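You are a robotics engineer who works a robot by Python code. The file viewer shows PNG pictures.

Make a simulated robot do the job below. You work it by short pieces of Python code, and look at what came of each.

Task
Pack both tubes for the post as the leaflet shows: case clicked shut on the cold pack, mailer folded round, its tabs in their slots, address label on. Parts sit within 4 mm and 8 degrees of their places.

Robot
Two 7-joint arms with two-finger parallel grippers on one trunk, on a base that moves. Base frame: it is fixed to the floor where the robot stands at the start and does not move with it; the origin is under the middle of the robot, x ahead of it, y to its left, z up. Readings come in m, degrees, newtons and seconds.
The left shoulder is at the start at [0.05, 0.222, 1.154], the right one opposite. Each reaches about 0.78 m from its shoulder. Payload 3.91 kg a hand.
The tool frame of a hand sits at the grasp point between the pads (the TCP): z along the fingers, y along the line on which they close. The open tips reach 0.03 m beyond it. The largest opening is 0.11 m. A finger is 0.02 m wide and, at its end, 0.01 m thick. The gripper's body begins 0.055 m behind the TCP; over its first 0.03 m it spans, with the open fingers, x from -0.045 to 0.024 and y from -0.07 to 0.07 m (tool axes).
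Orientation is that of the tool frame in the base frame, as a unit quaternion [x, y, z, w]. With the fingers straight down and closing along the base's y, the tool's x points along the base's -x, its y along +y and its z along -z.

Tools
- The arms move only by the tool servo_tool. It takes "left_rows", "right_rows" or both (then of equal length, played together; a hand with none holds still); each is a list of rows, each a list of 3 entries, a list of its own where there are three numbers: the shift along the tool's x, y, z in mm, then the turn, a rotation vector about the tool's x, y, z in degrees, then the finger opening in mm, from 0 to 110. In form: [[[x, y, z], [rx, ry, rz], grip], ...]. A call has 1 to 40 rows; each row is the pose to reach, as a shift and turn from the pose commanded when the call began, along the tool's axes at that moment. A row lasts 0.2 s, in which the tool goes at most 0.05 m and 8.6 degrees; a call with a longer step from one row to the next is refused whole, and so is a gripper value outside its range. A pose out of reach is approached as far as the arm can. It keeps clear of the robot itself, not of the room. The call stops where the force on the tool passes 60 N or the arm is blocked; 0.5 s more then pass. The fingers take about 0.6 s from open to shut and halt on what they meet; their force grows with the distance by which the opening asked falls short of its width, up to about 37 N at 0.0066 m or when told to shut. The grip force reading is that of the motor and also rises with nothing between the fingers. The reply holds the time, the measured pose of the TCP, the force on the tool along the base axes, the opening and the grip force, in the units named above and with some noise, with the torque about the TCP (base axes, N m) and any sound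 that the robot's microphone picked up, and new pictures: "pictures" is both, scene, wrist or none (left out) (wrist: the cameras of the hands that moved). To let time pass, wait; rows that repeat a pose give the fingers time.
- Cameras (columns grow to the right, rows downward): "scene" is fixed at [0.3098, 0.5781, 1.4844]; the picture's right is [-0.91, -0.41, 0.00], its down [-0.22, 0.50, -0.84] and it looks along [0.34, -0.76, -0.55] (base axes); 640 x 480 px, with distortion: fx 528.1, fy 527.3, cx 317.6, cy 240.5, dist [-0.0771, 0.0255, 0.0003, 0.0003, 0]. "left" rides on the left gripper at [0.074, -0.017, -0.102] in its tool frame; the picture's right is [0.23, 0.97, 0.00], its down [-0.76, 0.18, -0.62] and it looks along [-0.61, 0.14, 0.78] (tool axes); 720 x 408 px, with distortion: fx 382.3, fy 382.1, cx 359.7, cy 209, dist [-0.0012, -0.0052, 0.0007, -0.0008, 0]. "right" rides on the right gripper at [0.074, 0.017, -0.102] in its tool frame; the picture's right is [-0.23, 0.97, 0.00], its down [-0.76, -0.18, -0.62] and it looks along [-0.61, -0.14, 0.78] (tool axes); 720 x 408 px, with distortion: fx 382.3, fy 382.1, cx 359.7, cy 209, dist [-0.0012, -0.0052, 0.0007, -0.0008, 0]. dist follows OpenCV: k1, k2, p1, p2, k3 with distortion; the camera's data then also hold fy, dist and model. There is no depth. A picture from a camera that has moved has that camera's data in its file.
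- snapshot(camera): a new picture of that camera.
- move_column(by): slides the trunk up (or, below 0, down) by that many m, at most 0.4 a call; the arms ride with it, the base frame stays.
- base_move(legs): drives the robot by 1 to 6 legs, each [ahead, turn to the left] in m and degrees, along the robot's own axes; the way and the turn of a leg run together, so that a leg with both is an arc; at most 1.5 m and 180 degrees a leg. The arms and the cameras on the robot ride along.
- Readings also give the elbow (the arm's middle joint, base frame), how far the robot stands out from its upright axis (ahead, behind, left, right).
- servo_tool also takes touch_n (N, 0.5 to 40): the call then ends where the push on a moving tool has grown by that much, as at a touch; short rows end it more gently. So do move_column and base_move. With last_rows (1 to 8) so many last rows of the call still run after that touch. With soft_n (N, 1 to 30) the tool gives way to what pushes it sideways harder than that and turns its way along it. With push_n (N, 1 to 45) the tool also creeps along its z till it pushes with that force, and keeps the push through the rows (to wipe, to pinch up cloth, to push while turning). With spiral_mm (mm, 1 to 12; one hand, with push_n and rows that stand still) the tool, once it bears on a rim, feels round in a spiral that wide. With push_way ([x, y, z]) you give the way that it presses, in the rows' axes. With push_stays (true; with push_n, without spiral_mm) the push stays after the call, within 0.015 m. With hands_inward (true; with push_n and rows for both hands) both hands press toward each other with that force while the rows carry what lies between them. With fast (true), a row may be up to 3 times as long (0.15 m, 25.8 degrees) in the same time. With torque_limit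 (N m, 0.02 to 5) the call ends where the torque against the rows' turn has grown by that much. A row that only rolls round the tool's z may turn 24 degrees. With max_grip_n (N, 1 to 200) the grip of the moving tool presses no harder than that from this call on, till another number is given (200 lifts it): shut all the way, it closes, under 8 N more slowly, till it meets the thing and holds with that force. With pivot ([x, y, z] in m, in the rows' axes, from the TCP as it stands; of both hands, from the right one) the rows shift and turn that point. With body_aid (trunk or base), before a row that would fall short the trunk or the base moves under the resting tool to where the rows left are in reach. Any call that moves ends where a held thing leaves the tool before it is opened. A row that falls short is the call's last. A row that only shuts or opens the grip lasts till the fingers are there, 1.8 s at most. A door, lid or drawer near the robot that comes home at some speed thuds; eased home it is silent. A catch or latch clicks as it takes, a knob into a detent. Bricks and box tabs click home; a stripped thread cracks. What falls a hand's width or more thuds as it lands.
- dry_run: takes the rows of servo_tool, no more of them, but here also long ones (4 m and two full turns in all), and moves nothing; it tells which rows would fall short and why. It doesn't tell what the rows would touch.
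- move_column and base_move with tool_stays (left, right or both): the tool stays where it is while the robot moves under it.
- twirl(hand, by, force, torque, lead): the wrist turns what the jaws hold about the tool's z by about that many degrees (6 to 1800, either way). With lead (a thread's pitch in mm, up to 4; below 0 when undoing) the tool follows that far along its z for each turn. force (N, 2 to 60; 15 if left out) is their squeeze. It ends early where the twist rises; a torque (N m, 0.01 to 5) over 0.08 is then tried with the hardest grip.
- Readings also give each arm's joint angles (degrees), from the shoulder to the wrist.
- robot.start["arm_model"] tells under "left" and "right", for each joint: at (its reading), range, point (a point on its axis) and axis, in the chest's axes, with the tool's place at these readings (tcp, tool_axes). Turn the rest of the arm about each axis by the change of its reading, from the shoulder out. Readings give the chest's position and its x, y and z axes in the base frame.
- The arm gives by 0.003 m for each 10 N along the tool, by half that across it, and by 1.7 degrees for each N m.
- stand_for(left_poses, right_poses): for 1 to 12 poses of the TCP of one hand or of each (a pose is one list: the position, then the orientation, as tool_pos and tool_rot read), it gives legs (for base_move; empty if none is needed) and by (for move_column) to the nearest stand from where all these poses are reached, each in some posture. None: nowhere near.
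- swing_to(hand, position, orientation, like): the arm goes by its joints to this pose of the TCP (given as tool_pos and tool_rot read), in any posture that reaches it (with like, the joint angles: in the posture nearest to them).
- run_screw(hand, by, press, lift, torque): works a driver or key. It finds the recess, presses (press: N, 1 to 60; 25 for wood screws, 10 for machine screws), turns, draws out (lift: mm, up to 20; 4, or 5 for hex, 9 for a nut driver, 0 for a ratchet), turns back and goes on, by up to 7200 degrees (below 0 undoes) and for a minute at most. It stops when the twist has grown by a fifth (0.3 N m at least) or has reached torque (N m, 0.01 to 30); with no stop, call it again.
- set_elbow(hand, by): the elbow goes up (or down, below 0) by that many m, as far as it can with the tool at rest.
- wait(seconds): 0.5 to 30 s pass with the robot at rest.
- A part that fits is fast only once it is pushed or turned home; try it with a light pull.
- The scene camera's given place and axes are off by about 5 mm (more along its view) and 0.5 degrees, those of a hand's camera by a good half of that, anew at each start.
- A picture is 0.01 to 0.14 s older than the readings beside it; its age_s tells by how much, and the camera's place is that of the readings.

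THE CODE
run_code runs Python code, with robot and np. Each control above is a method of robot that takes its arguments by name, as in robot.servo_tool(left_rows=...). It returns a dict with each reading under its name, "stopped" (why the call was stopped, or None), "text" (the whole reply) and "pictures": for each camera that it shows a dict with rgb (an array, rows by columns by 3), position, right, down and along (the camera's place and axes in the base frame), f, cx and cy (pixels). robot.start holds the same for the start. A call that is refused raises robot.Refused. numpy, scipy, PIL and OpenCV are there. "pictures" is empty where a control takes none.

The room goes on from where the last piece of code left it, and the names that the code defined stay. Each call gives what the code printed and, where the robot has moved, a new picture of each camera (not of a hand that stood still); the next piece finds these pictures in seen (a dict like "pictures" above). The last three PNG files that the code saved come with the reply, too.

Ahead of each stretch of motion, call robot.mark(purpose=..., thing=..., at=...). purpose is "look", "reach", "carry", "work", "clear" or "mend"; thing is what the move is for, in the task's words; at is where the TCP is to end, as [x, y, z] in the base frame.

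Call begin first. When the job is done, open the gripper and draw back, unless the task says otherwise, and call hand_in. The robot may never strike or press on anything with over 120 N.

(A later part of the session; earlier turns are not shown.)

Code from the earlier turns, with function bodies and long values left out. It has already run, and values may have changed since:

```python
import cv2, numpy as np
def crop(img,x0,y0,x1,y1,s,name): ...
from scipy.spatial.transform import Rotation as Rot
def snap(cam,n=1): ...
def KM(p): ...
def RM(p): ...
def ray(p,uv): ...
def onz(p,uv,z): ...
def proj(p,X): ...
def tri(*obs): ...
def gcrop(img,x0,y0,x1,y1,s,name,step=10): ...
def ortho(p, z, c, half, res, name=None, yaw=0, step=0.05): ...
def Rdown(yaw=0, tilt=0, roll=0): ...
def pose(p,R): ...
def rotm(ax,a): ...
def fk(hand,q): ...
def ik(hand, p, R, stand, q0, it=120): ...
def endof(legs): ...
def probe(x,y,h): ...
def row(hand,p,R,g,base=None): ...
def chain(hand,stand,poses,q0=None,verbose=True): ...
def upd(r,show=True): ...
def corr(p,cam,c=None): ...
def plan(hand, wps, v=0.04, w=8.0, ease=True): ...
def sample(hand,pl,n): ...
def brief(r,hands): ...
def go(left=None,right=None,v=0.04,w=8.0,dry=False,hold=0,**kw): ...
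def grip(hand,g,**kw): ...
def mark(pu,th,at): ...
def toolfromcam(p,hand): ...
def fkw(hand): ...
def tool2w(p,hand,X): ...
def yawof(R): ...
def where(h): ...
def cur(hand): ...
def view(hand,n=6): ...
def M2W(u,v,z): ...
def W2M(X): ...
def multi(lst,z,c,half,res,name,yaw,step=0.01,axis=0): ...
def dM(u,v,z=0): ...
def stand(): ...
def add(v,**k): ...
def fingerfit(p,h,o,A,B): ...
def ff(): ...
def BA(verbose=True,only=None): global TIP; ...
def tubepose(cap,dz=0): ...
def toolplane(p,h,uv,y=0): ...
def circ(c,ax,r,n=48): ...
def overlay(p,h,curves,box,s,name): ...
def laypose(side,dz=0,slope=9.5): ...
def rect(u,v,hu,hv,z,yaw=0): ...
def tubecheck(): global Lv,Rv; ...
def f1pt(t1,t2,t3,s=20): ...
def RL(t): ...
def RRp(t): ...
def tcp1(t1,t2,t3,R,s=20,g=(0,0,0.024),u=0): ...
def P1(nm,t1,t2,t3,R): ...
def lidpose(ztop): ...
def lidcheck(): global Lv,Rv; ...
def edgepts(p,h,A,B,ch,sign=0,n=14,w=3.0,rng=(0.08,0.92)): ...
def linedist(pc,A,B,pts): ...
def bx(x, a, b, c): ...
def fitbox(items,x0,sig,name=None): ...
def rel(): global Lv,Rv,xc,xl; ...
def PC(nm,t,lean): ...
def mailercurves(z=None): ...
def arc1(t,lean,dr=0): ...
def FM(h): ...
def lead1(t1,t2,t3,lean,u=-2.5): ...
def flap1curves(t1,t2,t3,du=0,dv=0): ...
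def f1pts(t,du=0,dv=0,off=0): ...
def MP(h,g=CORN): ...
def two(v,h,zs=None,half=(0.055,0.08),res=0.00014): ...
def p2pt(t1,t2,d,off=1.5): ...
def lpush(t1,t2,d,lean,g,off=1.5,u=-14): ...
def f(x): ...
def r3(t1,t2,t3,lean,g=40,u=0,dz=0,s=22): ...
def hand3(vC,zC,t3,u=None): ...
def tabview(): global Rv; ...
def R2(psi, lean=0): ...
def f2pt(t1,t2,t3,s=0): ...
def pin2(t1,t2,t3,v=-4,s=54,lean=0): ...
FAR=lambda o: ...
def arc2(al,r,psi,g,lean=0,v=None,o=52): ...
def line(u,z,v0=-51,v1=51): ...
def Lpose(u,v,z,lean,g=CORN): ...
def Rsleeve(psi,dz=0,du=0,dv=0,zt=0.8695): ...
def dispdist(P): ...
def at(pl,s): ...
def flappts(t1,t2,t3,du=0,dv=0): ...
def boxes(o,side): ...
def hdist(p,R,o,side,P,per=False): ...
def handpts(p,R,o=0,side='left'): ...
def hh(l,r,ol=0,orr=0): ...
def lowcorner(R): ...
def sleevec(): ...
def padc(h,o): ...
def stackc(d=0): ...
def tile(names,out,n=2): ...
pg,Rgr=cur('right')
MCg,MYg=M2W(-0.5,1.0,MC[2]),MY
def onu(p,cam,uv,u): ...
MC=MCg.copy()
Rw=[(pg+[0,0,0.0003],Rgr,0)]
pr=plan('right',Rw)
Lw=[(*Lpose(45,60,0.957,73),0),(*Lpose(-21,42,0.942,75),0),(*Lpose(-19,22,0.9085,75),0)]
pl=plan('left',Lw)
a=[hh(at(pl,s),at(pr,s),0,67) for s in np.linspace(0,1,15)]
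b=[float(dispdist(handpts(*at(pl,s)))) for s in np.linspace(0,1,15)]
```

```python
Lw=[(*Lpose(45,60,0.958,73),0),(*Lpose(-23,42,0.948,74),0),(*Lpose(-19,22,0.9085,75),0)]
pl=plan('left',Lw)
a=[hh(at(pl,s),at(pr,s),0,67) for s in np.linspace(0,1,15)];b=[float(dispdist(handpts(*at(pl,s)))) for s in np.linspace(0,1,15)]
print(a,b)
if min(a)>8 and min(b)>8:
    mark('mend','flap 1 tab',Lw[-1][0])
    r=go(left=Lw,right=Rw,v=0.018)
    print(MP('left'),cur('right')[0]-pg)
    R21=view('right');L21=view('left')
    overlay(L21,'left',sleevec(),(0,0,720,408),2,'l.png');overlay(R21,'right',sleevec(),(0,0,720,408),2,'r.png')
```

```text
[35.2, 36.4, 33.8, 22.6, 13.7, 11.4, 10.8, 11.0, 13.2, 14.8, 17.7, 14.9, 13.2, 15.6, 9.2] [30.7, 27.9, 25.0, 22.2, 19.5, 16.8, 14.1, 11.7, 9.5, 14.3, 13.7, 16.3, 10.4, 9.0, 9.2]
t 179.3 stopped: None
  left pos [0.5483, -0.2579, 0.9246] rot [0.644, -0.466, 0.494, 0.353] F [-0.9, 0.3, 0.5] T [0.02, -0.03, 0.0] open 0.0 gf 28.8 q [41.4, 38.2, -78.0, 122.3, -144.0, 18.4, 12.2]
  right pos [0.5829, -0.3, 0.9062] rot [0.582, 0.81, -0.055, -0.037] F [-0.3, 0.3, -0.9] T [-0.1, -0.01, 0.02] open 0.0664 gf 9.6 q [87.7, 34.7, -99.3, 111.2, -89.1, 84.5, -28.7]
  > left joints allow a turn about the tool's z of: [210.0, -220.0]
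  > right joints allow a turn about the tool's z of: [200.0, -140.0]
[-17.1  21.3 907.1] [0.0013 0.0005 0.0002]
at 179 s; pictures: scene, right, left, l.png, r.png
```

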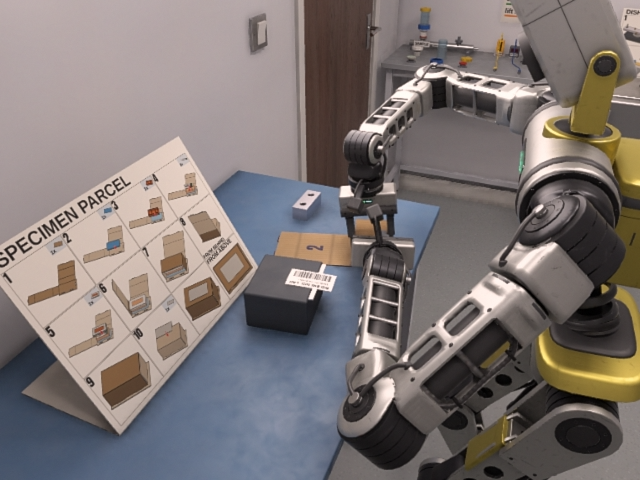

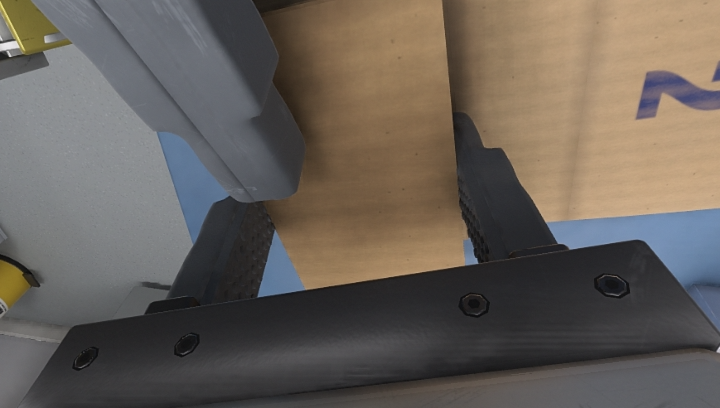

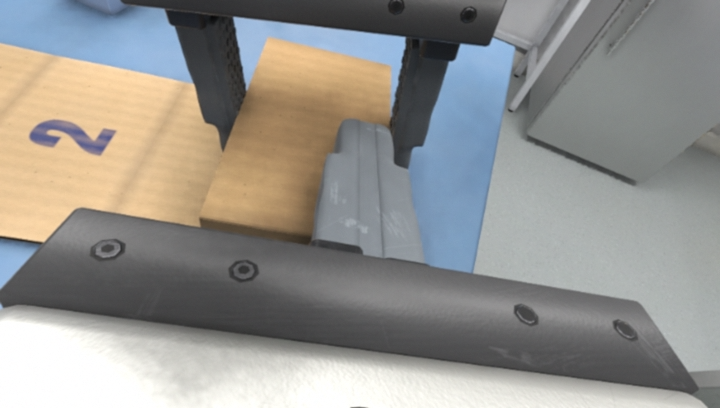

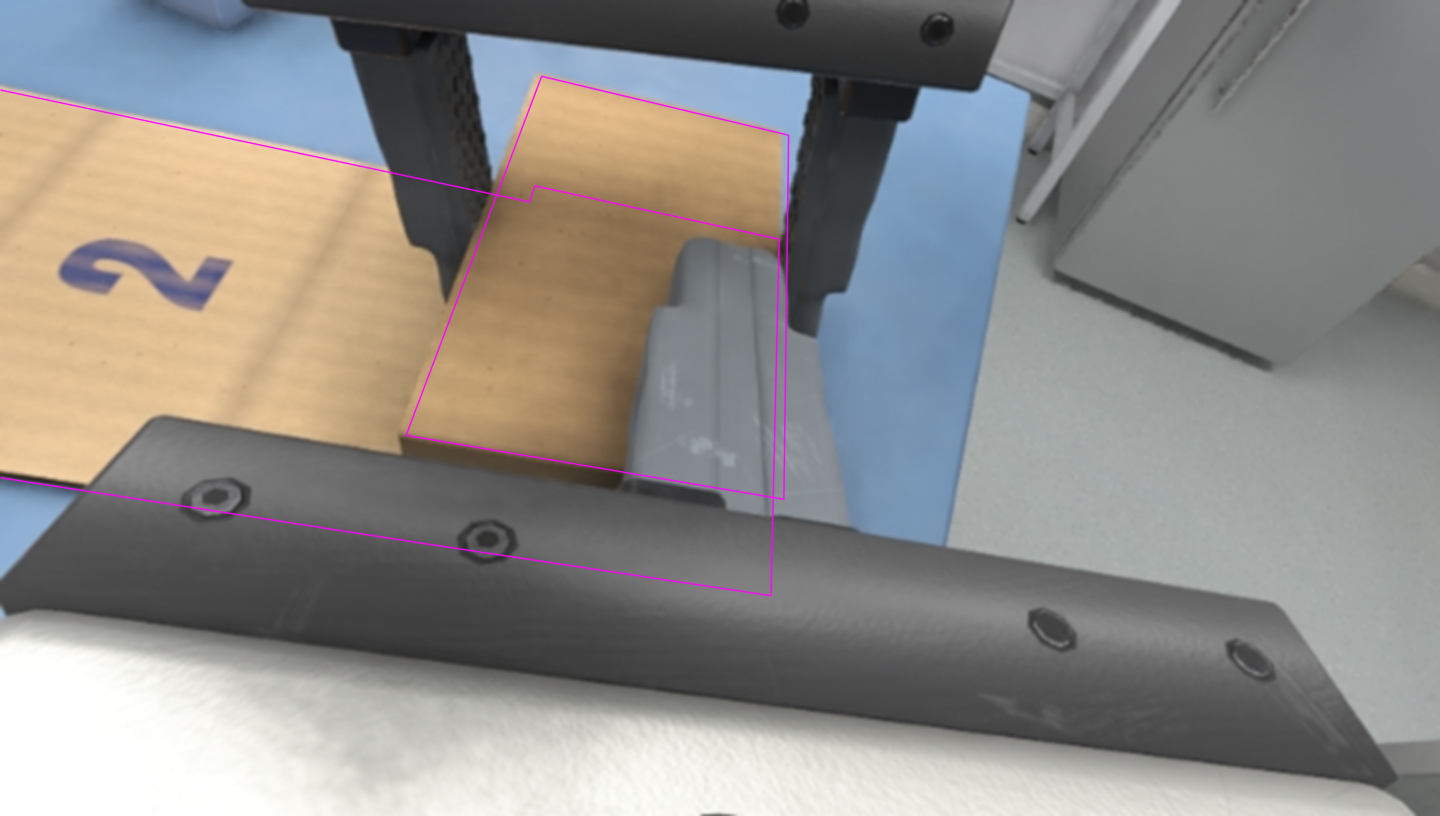

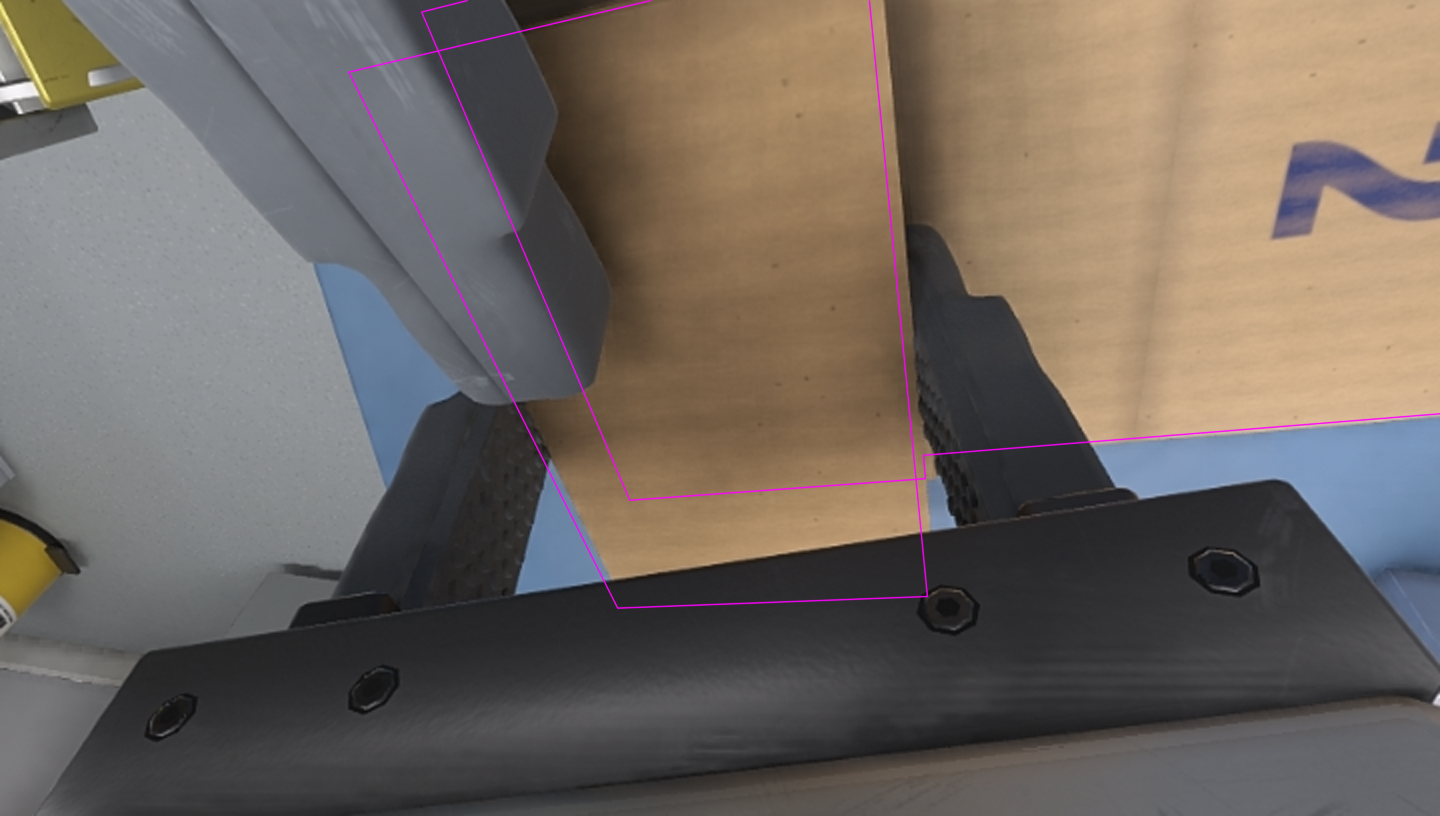

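```python
S21=view('scene',10)
MC=M2W(1.3,0.2,MC[2])
def P3pose(vc,zc,a,lean,s=19,dep=12):
    # a: P3 outward angle from vertical
    R=RRp(lean);X=M2W(0,vc-s*np.sin(np.radians(a)),zc-s*np.cos(np.radians(a))/1000)
    return X-R.apply([0.0005,0,0.030-dep/1000]),R
G3=P3pose(-57,0.909,41,-15)
mark('mend','flap 1 tab',G3[0])
grip('right',80)
p,R=cur('right')
r=go(right=[(*G3,80)],v=0.02)
R22=view('right');L22=view('left')
overlay(L22,'left',sleevec(),(0,0,720,408),2,'l.png');overlay(R22,'right',sleevec(),(0,0,720,408),2,'r.png')
print(MP('left'),W2M(cur('right')[0]),W2M(G3[0]))
```

```text
t 179.8 stopped: None
  right pos [0.5814, -0.3006, 0.9046] rot [0.582, 0.81, -0.055, -0.037] F [-0.5, -0.3, -0.3] T [-0.02, -0.05, -0.03] open 0.0803 gf 0.0 q [87.7, 34.6, -99.3, 111.2, -89.1, 84.5, -28.6]
  > left_mean force: [0.05, 0.18, 0.55]
  > right_mean force: [0.35, -0.12, -0.61]
  > right joints allow a turn about the tool's z of: [200.0, -140.0]
t 181.3 stopped: None
  right pos [0.6021, -0.3703, 0.9122] rot [0.578, 0.805, 0.076, -0.107] F [-0.9, -0.3, -0.7] T [-0.02, -0.01, 0.01] open 0.0803 gf 0.0 q [83.6, 57.0, -94.3, 114.8, -85.7, 72.6, -49.2]
  > right joints allow a turn about the tool's z of: [220.0, -120.0]
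[-18.1  21.3 907.2] [ -2.3 -76.3 911.9] [  0.  -74.6 911.9]
at 181 s; pictures: scene, right, l.png, r.png
```

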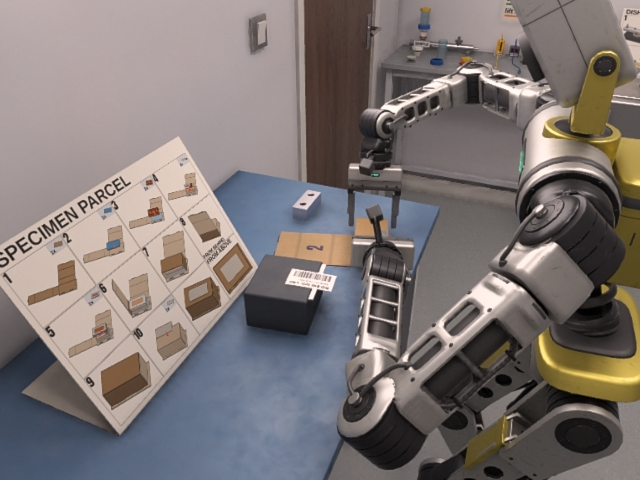

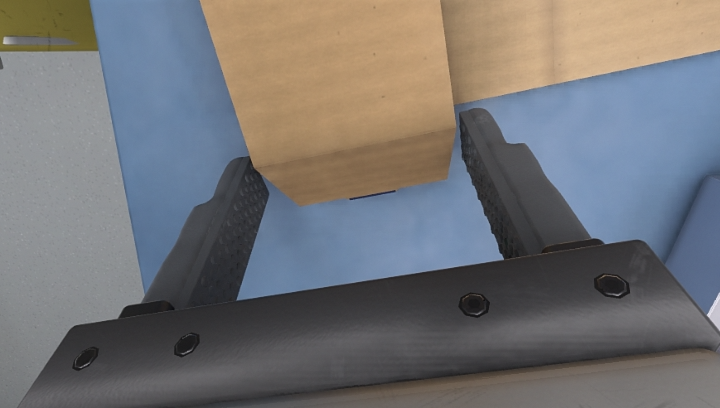

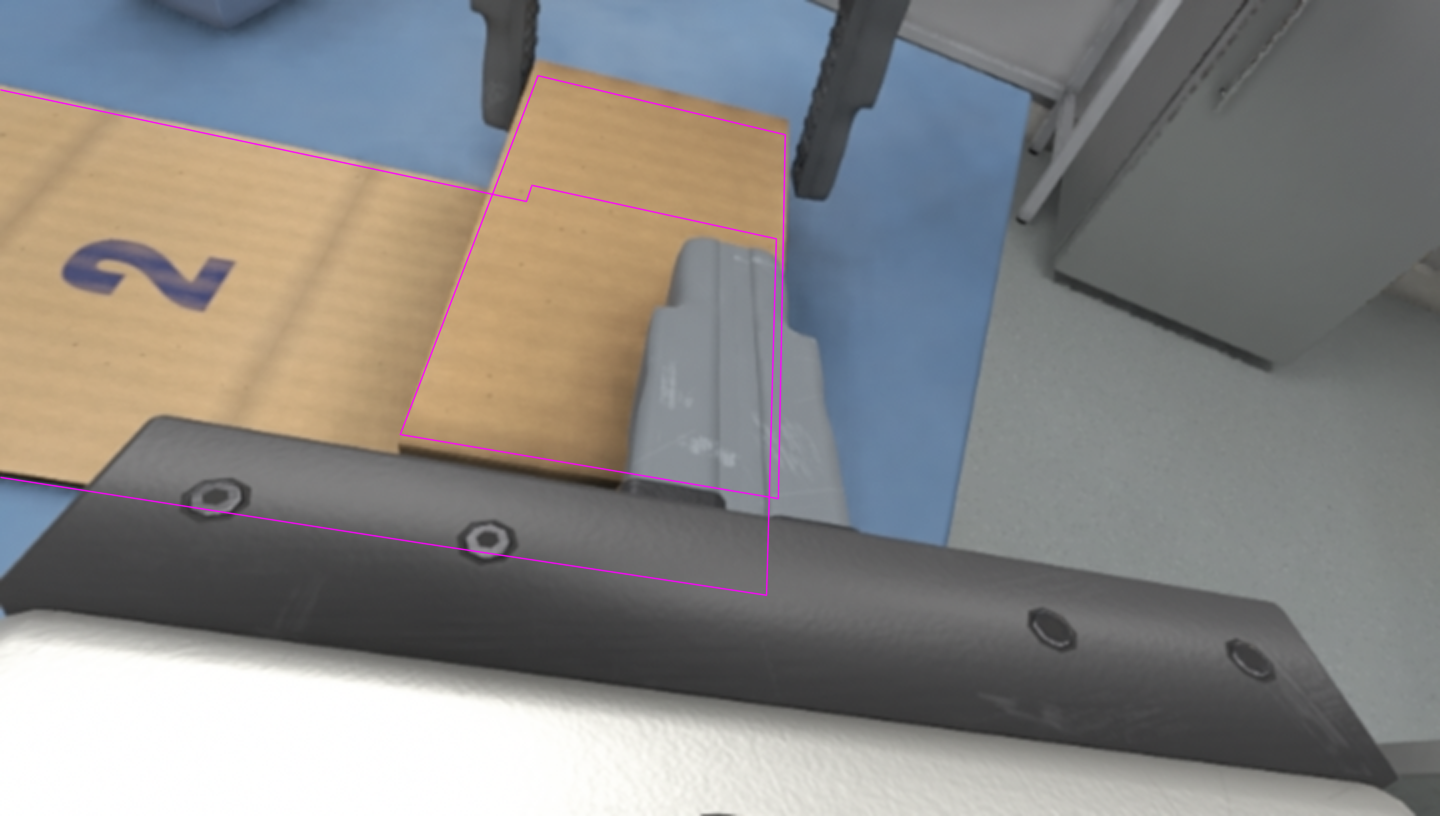

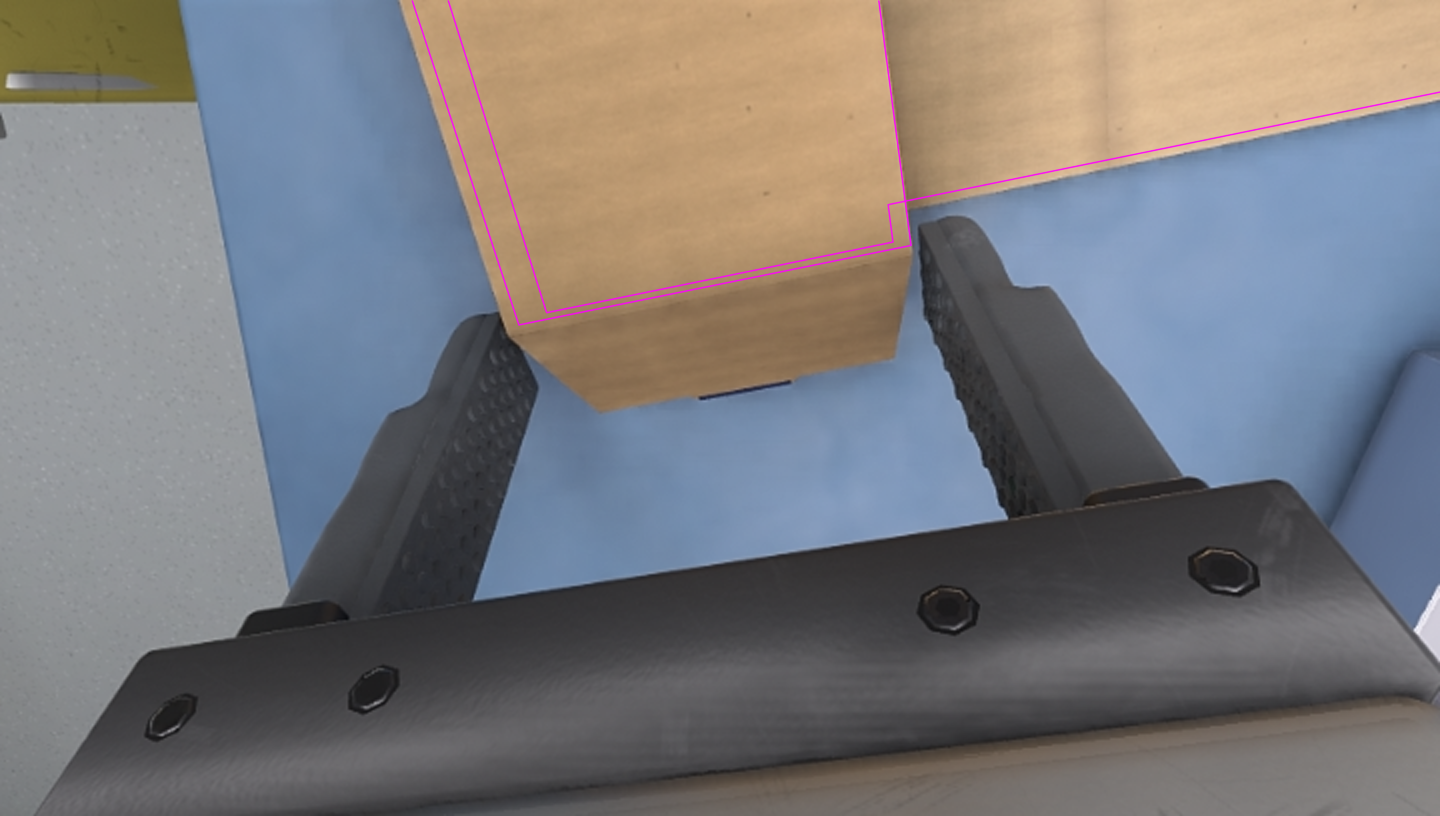

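```python
p,R=cur('right')
r=go(right=[(p+dM(2.2,1.0,0),RRp(-15),72)],v=0.002,max_grip_n=7)
r=grip('right',0,max_grip_n=18)
R23=view('right',8);L23=view('left',8)
gcrop(R23['rgb'],220,90,480,230,6,'r.png',20);gcrop(L23['rgb'],170,10,440,270,4,'l.png',20)
print(W2M(cur('right')[0]))
```

```text
t 182.0 stopped: None
  right pos [0.6035, -0.3666, 0.9121] rot [0.579, 0.805, 0.076, -0.106] F [0.0, 0.4, -0.7] T [0.01, -0.01, 0.01] open 0.0744 gf 0.0 q [83.6, 56.4, -94.2, 114.6, -85.8, 72.6, -48.5]
  > right joints allow a turn about the tool's z of: [220.0, -120.0]
t 182.8 stopped: None
  right pos [0.6035, -0.3666, 0.9121] rot [0.58, 0.804, 0.076, -0.106] F [-1.0, -0.2, 0.7] T [-0.02, -0.01, -0.02] open 0.0654 gf 17.3 q [83.6, 56.4, -94.2, 114.6, -85.9, 72.6, -48.4]
  > left_mean force: [0.06, -0.02, 0.76]
  > right_mean force: [-0.05, -0.08, 0.52]
  > right joints allow a turn about the tool's z of: [220.0, -120.0]
[ -0.1 -73.1 912.5]
at 183 s; pictures: scene, right, r.png, l.png
```

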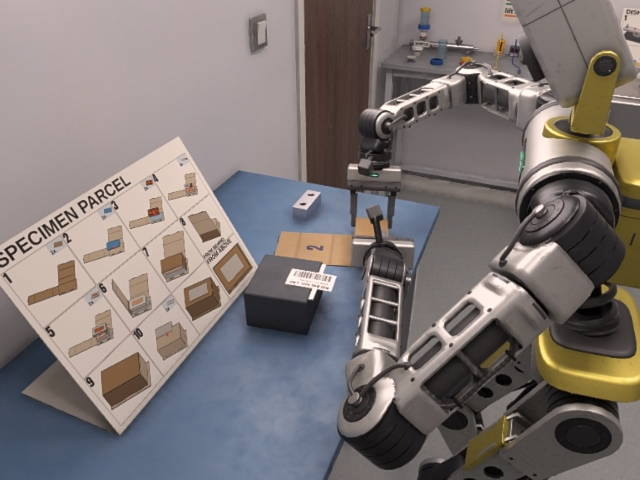

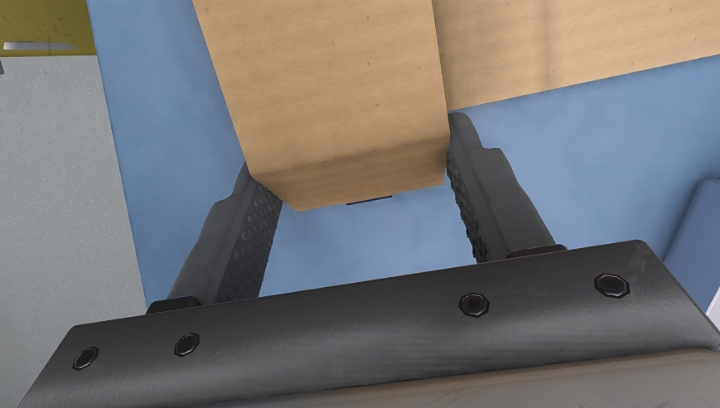

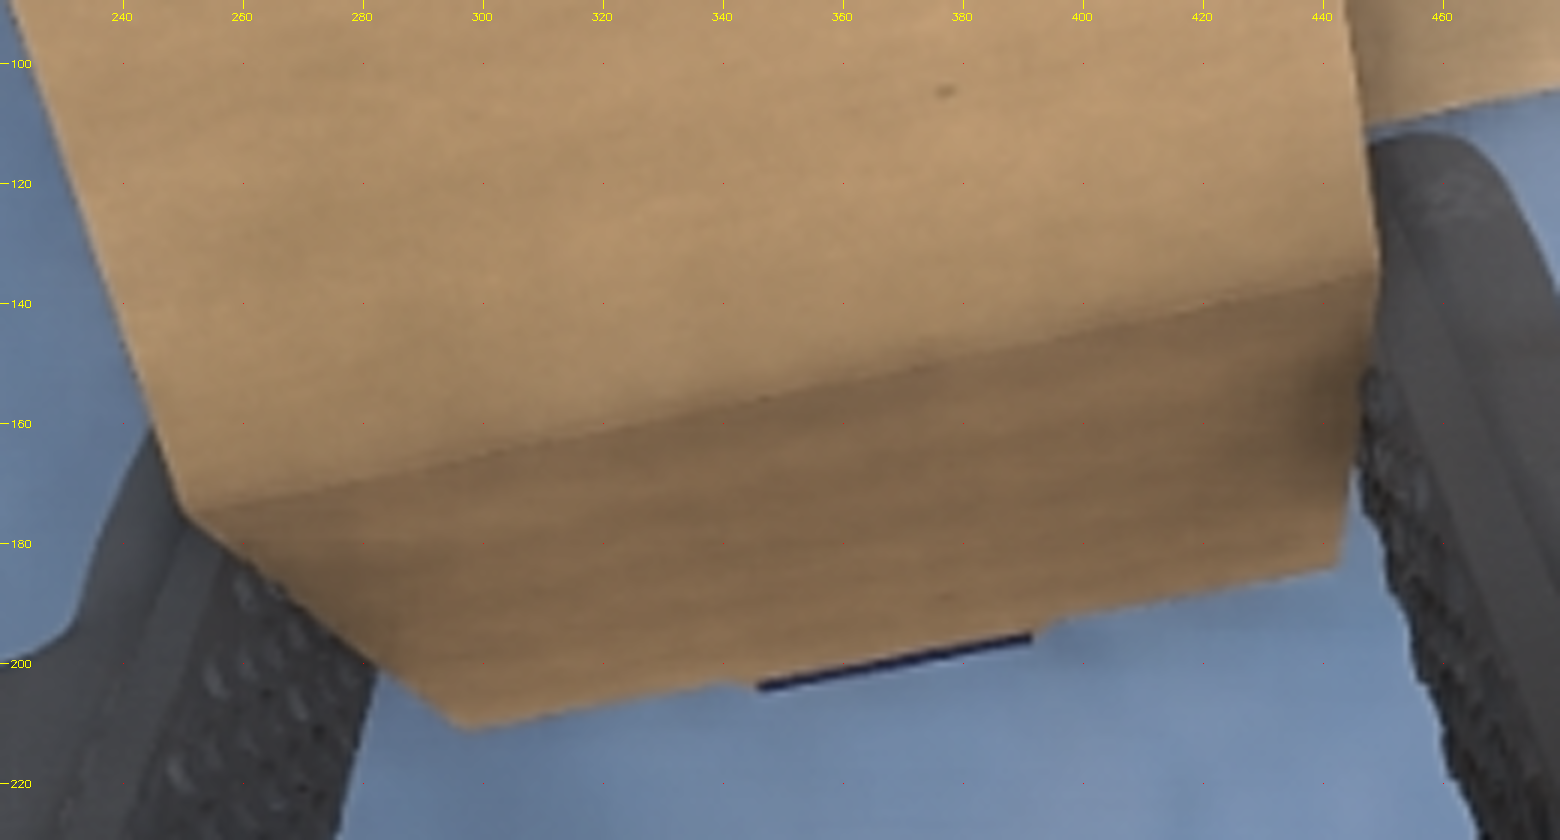

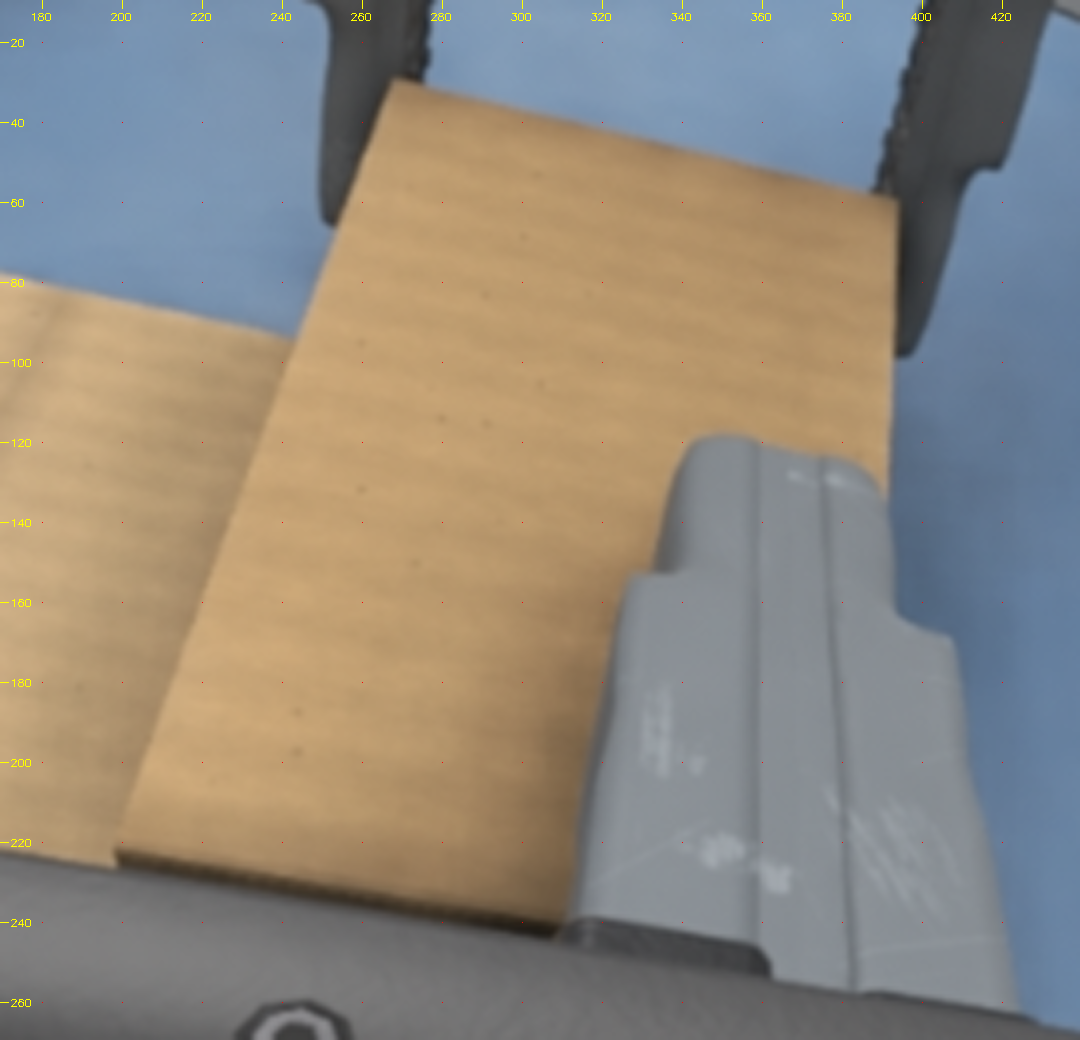

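```python
cr,cl=corr(R23,'right'),corr(L23,'left')
for a,b in(((449.5,134),(267.7,28.8)),((250.3,174.7),(394.2,59))):
    X,e=tri((cr,a),(cl,b));print('C',W2M(X),e)
for z in(0.906,0.909,0.912): print(z,[W2M(onz(cr,uv,z)) for uv in((449.5,134),(250.3,174.7))])
for z in(0.876,0.879,0.882): print(z,[W2M(onz(cr,uv,z)) for uv in((442.3,183.5),(297,211.5),(391.5,196),(346,204.6))])
print('flap2 edge',[W2M(onz(cr,uv,0.8629)) for uv in((450,110.3),(718,53.5))],[W2M(onz(cl,uv,0.8629)) for uv in((242,94),(172,77.5))])
print('B',[W2M(onz(cl,uv,0.9045)) for uv in((198.5,221.5),(308,240.5))])
```

```text
C [ 33.6 -57.5 909.9] [0.2, 0.2]
C [-33.8 -57.4 910.2] [0.1, 0.1]
0.906 [array([ 33.8, -58.5, 906. ]), array([-35.7, -58.5, 906. ])]
0.909 [array([ 33.5, -57.7, 909. ]), array([-34.4, -57.7, 909. ])]
0.912 [array([ 33.1, -57. , 912. ]), array([-33.1, -57. , 912. ])]
0.876 [array([ 31.8, -86.6, 876. ]), array([-33.4, -87. , 876. ]), array([  9.6, -88. , 876. ]), array([-10.9, -88.1, 876. ])]
0.879 [array([ 31.6, -85.5, 879. ]), array([-32.4, -85.9, 879. ]), array([  9.7, -86.8, 879. ]), array([-10.3, -86.9, 879. ])]
0.882 [array([ 31.3, -84.3, 882. ]), array([-31.4, -84.7, 882. ]), array([  9.9, -85.6, 882. ]), array([ -9.8, -85.7, 882. ])]
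flap2 edge [array([ 40.7, -59.3, 862.9]), array([145.5, -59.1, 862.9])] [array([ 48.5, -59.5, 862.9]), array([ 89.8, -60.7, 862.9])]
B [array([ 33.4,  59.7, 904.5]), array([ -4.4,  59.9, 904.5])]
at 183 s; pictures: none, as the robot has not moved
```

```python
def rotabout(p,R,c,axis,deg,sh=(0,0,0)):
    Q=Rot.from_rotvec(np.array(axis)*np.radians(deg));return c+Q.apply(p-c)+np.array(sh),Q*R
p,R=cur('right');Cc=M2W(0,-56.7,0.9085)
TAB=R.inv().apply(M2W(0,-56.7-44*np.sin(np.radians(42.5)),0.9085-0.044*np.cos(np.radians(42.5)))-p);CT=R.inv().apply(Cc-p)
W=[(*rotabout(p,R,Cc,dM(1000,0),a,dM(0,-1.0*a/40,2.0*min(1,a/25))),0) for a in(8,16,24,32,40)]
print([W2M(w[0]+w[1].apply(TAB)) for w in W])
mark('mend','flap 1 tab',W[-1][0])
r=go(right=W,w=5)
print(MP('right',TAB),MP('right',CT))
R24=view('right',8);L24=view('left',8)
overlay(R24,'right',[],(240,100,480,250),6,'r.png')
```

```text
[array([  0. , -81.8, 872.9]), array([  0. , -76.7, 870.4]), array([  0. , -71.3, 868.7]), array([ -0. , -65.5, 867.2]), array([ -0. , -59.6, 866.5])]
t 185.0 stopped: None
  right pos [0.6054, -0.3645, 0.9016] rot [0.519, 0.72, 0.27, -0.374] F [0.3, 0.6, 0.9] T [-0.07, 0.09, 0.03] open 0.0654 gf 16.8 q [65.4, 62.8, -85.5, 98.4, -45.8, 63.1, -90.6]
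  > right joints allow a turn about the tool's z of: [290.0, -90.0]
[  1.8 -59.3 865.1] [  1.7 -57.3 909. ]
at 185 s; pictures: scene, right, r.png
```

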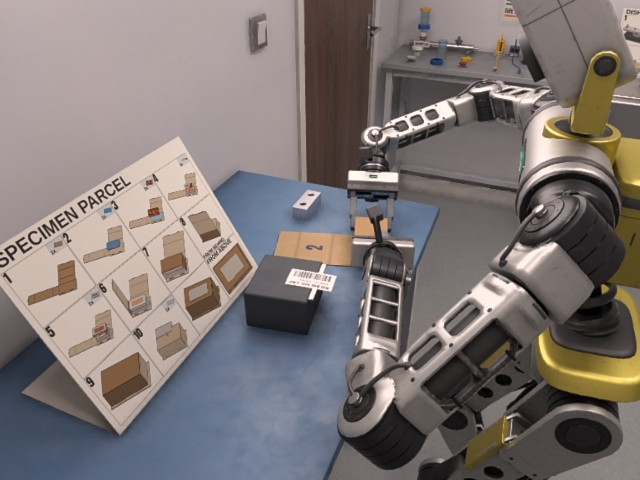

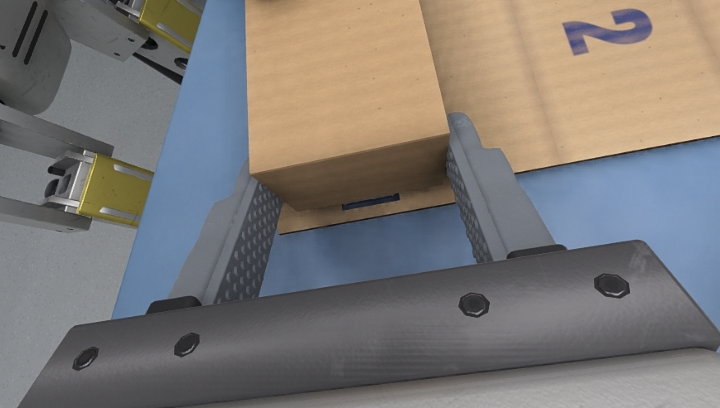

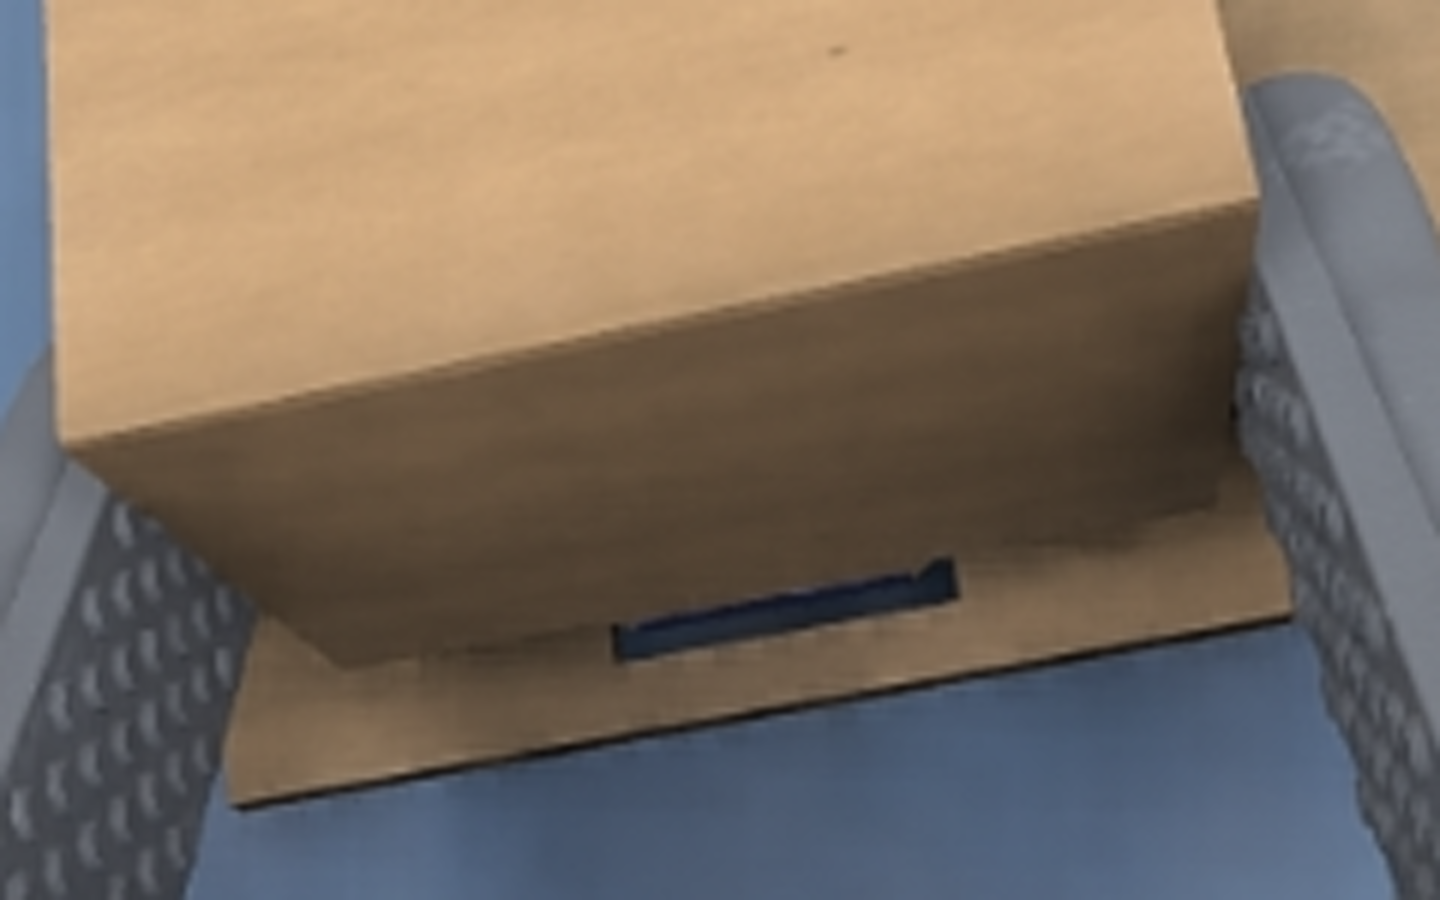

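```python
p,R=cur('right');Cc=p+R.apply(CT)
p1,R1=rotabout(p,R,Cc,dM(1000,0),-1.2,(0,0,-0.001))
mark('work','flap 1 tab',p1+[0,0,-0.005])
r=go(right=[(p1,R1,0),(p1+[0,0,-0.010],R1,0)],v=0.0012,w=0.7,touch_n=14)
print(MP('right',TAB),MP('right',CT))
R25=view('right',8);L25=view('left',8)
overlay(R25,'right',[],(240,100,480,250),6,'r.png')
```

```text
t 187.6 stopped: None
  right pos [0.6043, -0.366, 0.8985] rot [0.52, 0.721, 0.268, -0.371] F [-1.6, 0.0, 11.4] T [0.07, 0.19, -0.07] open 0.0654 gf 16.7 q [65.0, 62.5, -85.6, 98.1, -46.4, 62.9, -90.6]
  > right joints allow a turn about the tool's z of: [290.0, -90.0]
[  1.3 -60.1 861.8] [  1.2 -57.7 905.8]
at 188 s; pictures: scene, right, r.png
```

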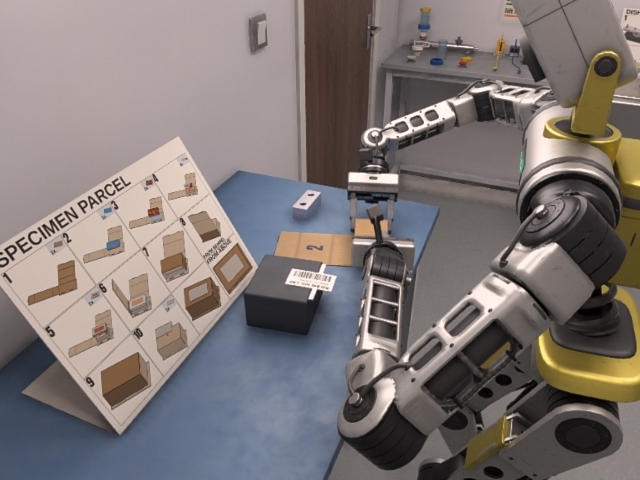

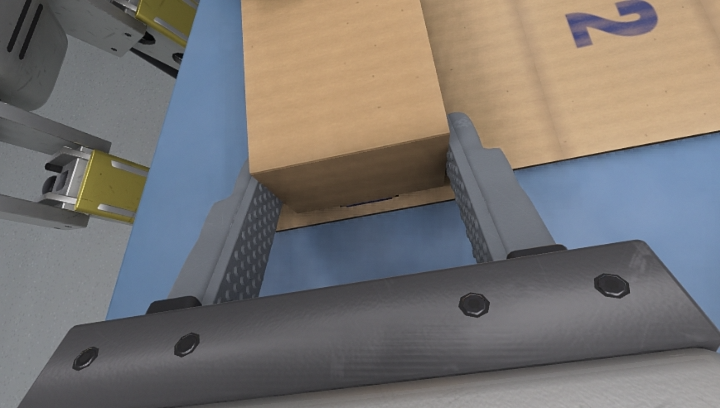

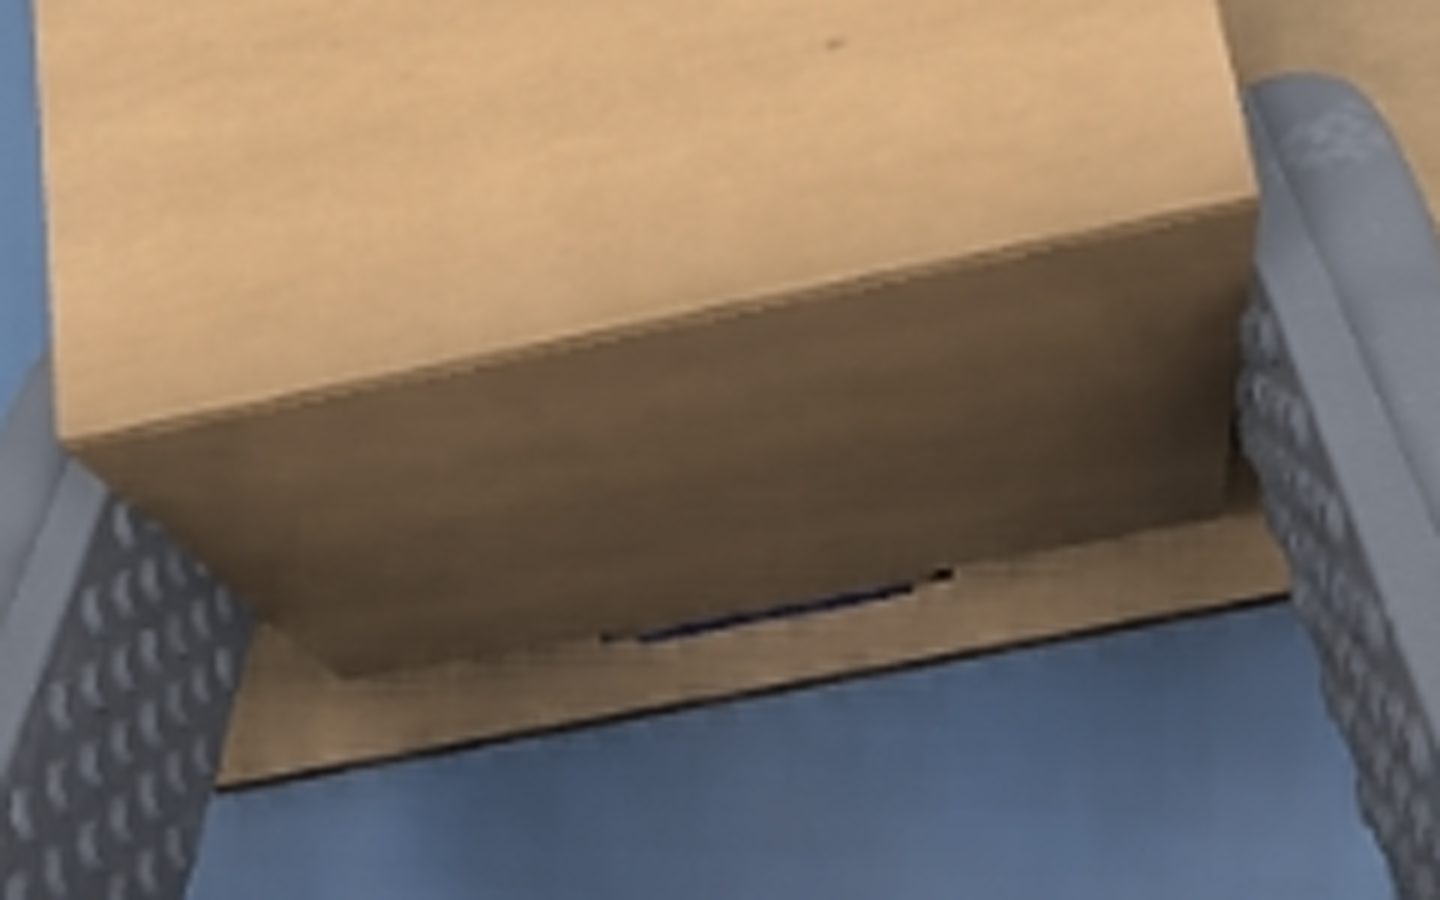

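```python
p,R=cur('right');Cc=p+R.apply(CT)
rows=[row('right',*rotabout(p,R,Cc,dM(1000,0),a),0) for a in(0,0,0,0.4,0.8,1.2,1.6,1.6,1.6)]
r=robot.servo_tool(right_rows=rows,push_n=2,push_way=list(R.inv().apply([0,0,-1])));upd(r,False);brief(r,['right'])
print(MP('right',TAB),MP('right',CT))
R26=view('right',8)
overlay(R26,'right',[],(240,100,480,250),6,'r.png')
```

```text
t 189.6 stopped: None
  right pos [0.6039, -0.3672, 0.8964] rot [0.518, 0.718, 0.271, -0.377] F [-0.7, 0.7, 2.6] T [0.01, -0.05, -0.02] open 0.0654 gf 16.6 q [64.5, 62.6, -85.2, 97.7, -45.5, 63.3, -91.5]
  > left_mean force: [0.03, 0.1, -0.24]
  > right_mean force: [-0.22, -0.27, 2.72]
  > right joints allow a turn about the tool's z of: [290.0, -80.0]
[  0.7 -60.7 861. ] [  0.6 -59.  904.9]
at 190 s; pictures: scene, r.png
```

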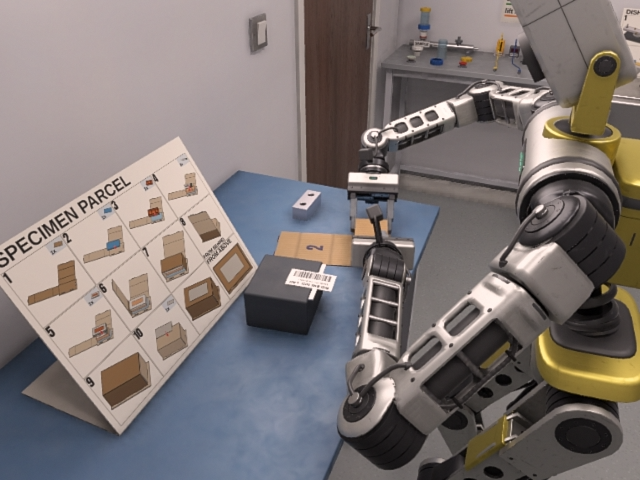

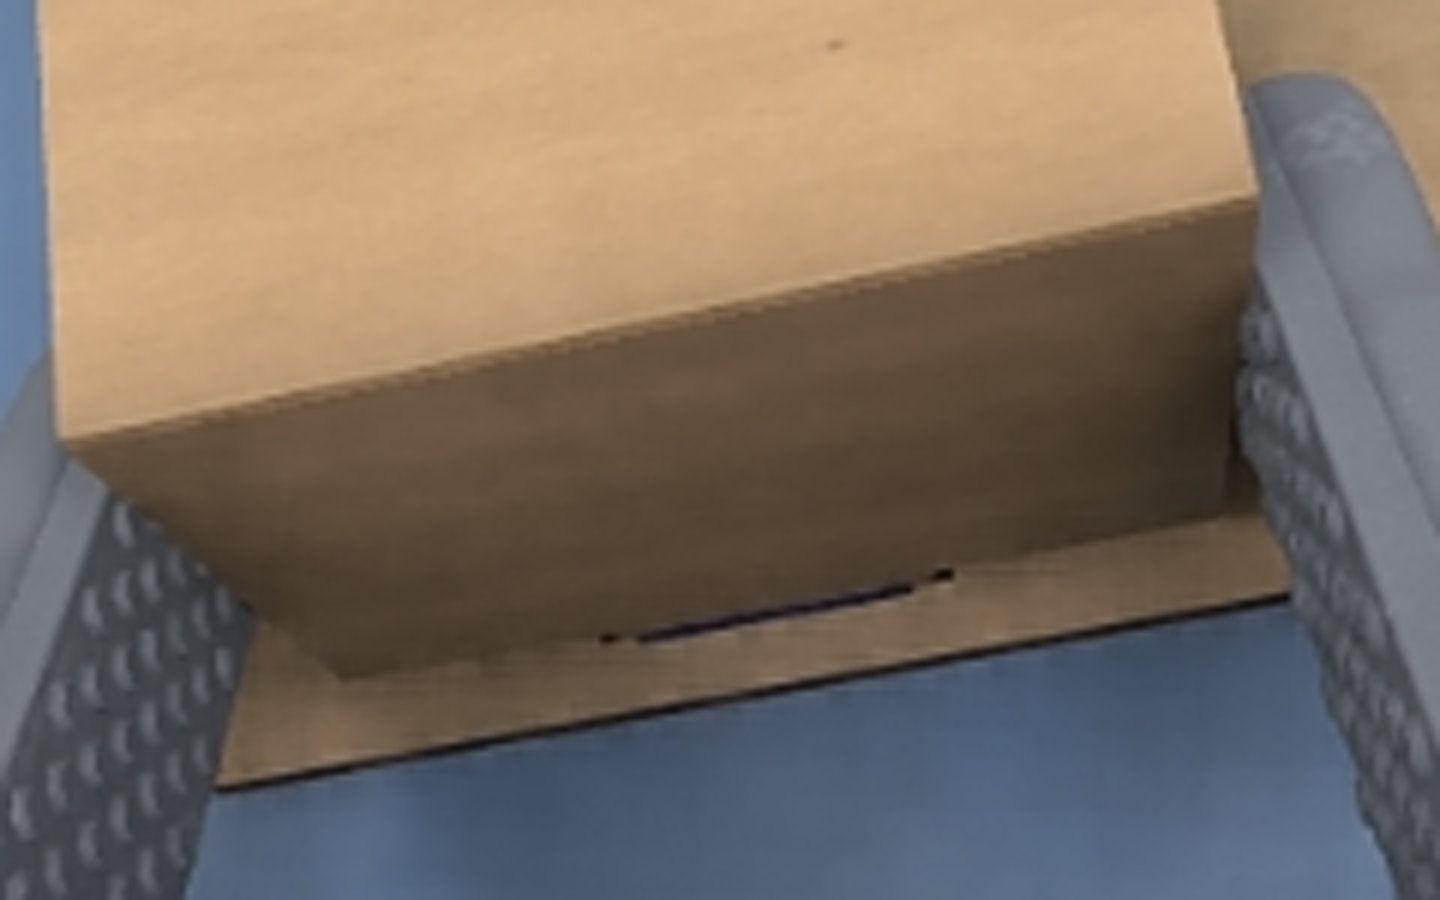

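```python
p,R=cur('right')
r=go(right=[(p+dM(0,0.2,2.0),R,0),(p+dM(0,1.2,2.5),R,0)],v=0.0015)
print(MP('right',TAB),MP('right',CT))
R27=view('right',8)
overlay(R27,'right',[],(240,100,480,250),6,'r.png')
```

```text
t 190.6 stopped: None
  right pos [0.6034, -0.3645, 0.8998] rot [0.518, 0.719, 0.271, -0.376] F [0.1, -0.3, -0.7] T [-0.02, 0.01, -0.01] open 0.0654 gf 17.3 q [64.7, 62.7, -85.1, 98.1, -45.7, 63.1, -90.9]
  > right joints allow a turn about the tool's z of: [290.0, -90.0]
[  0.6 -58.6 863.1] [  0.5 -56.8 907.1]
at 191 s; pictures: scene, r.png
```

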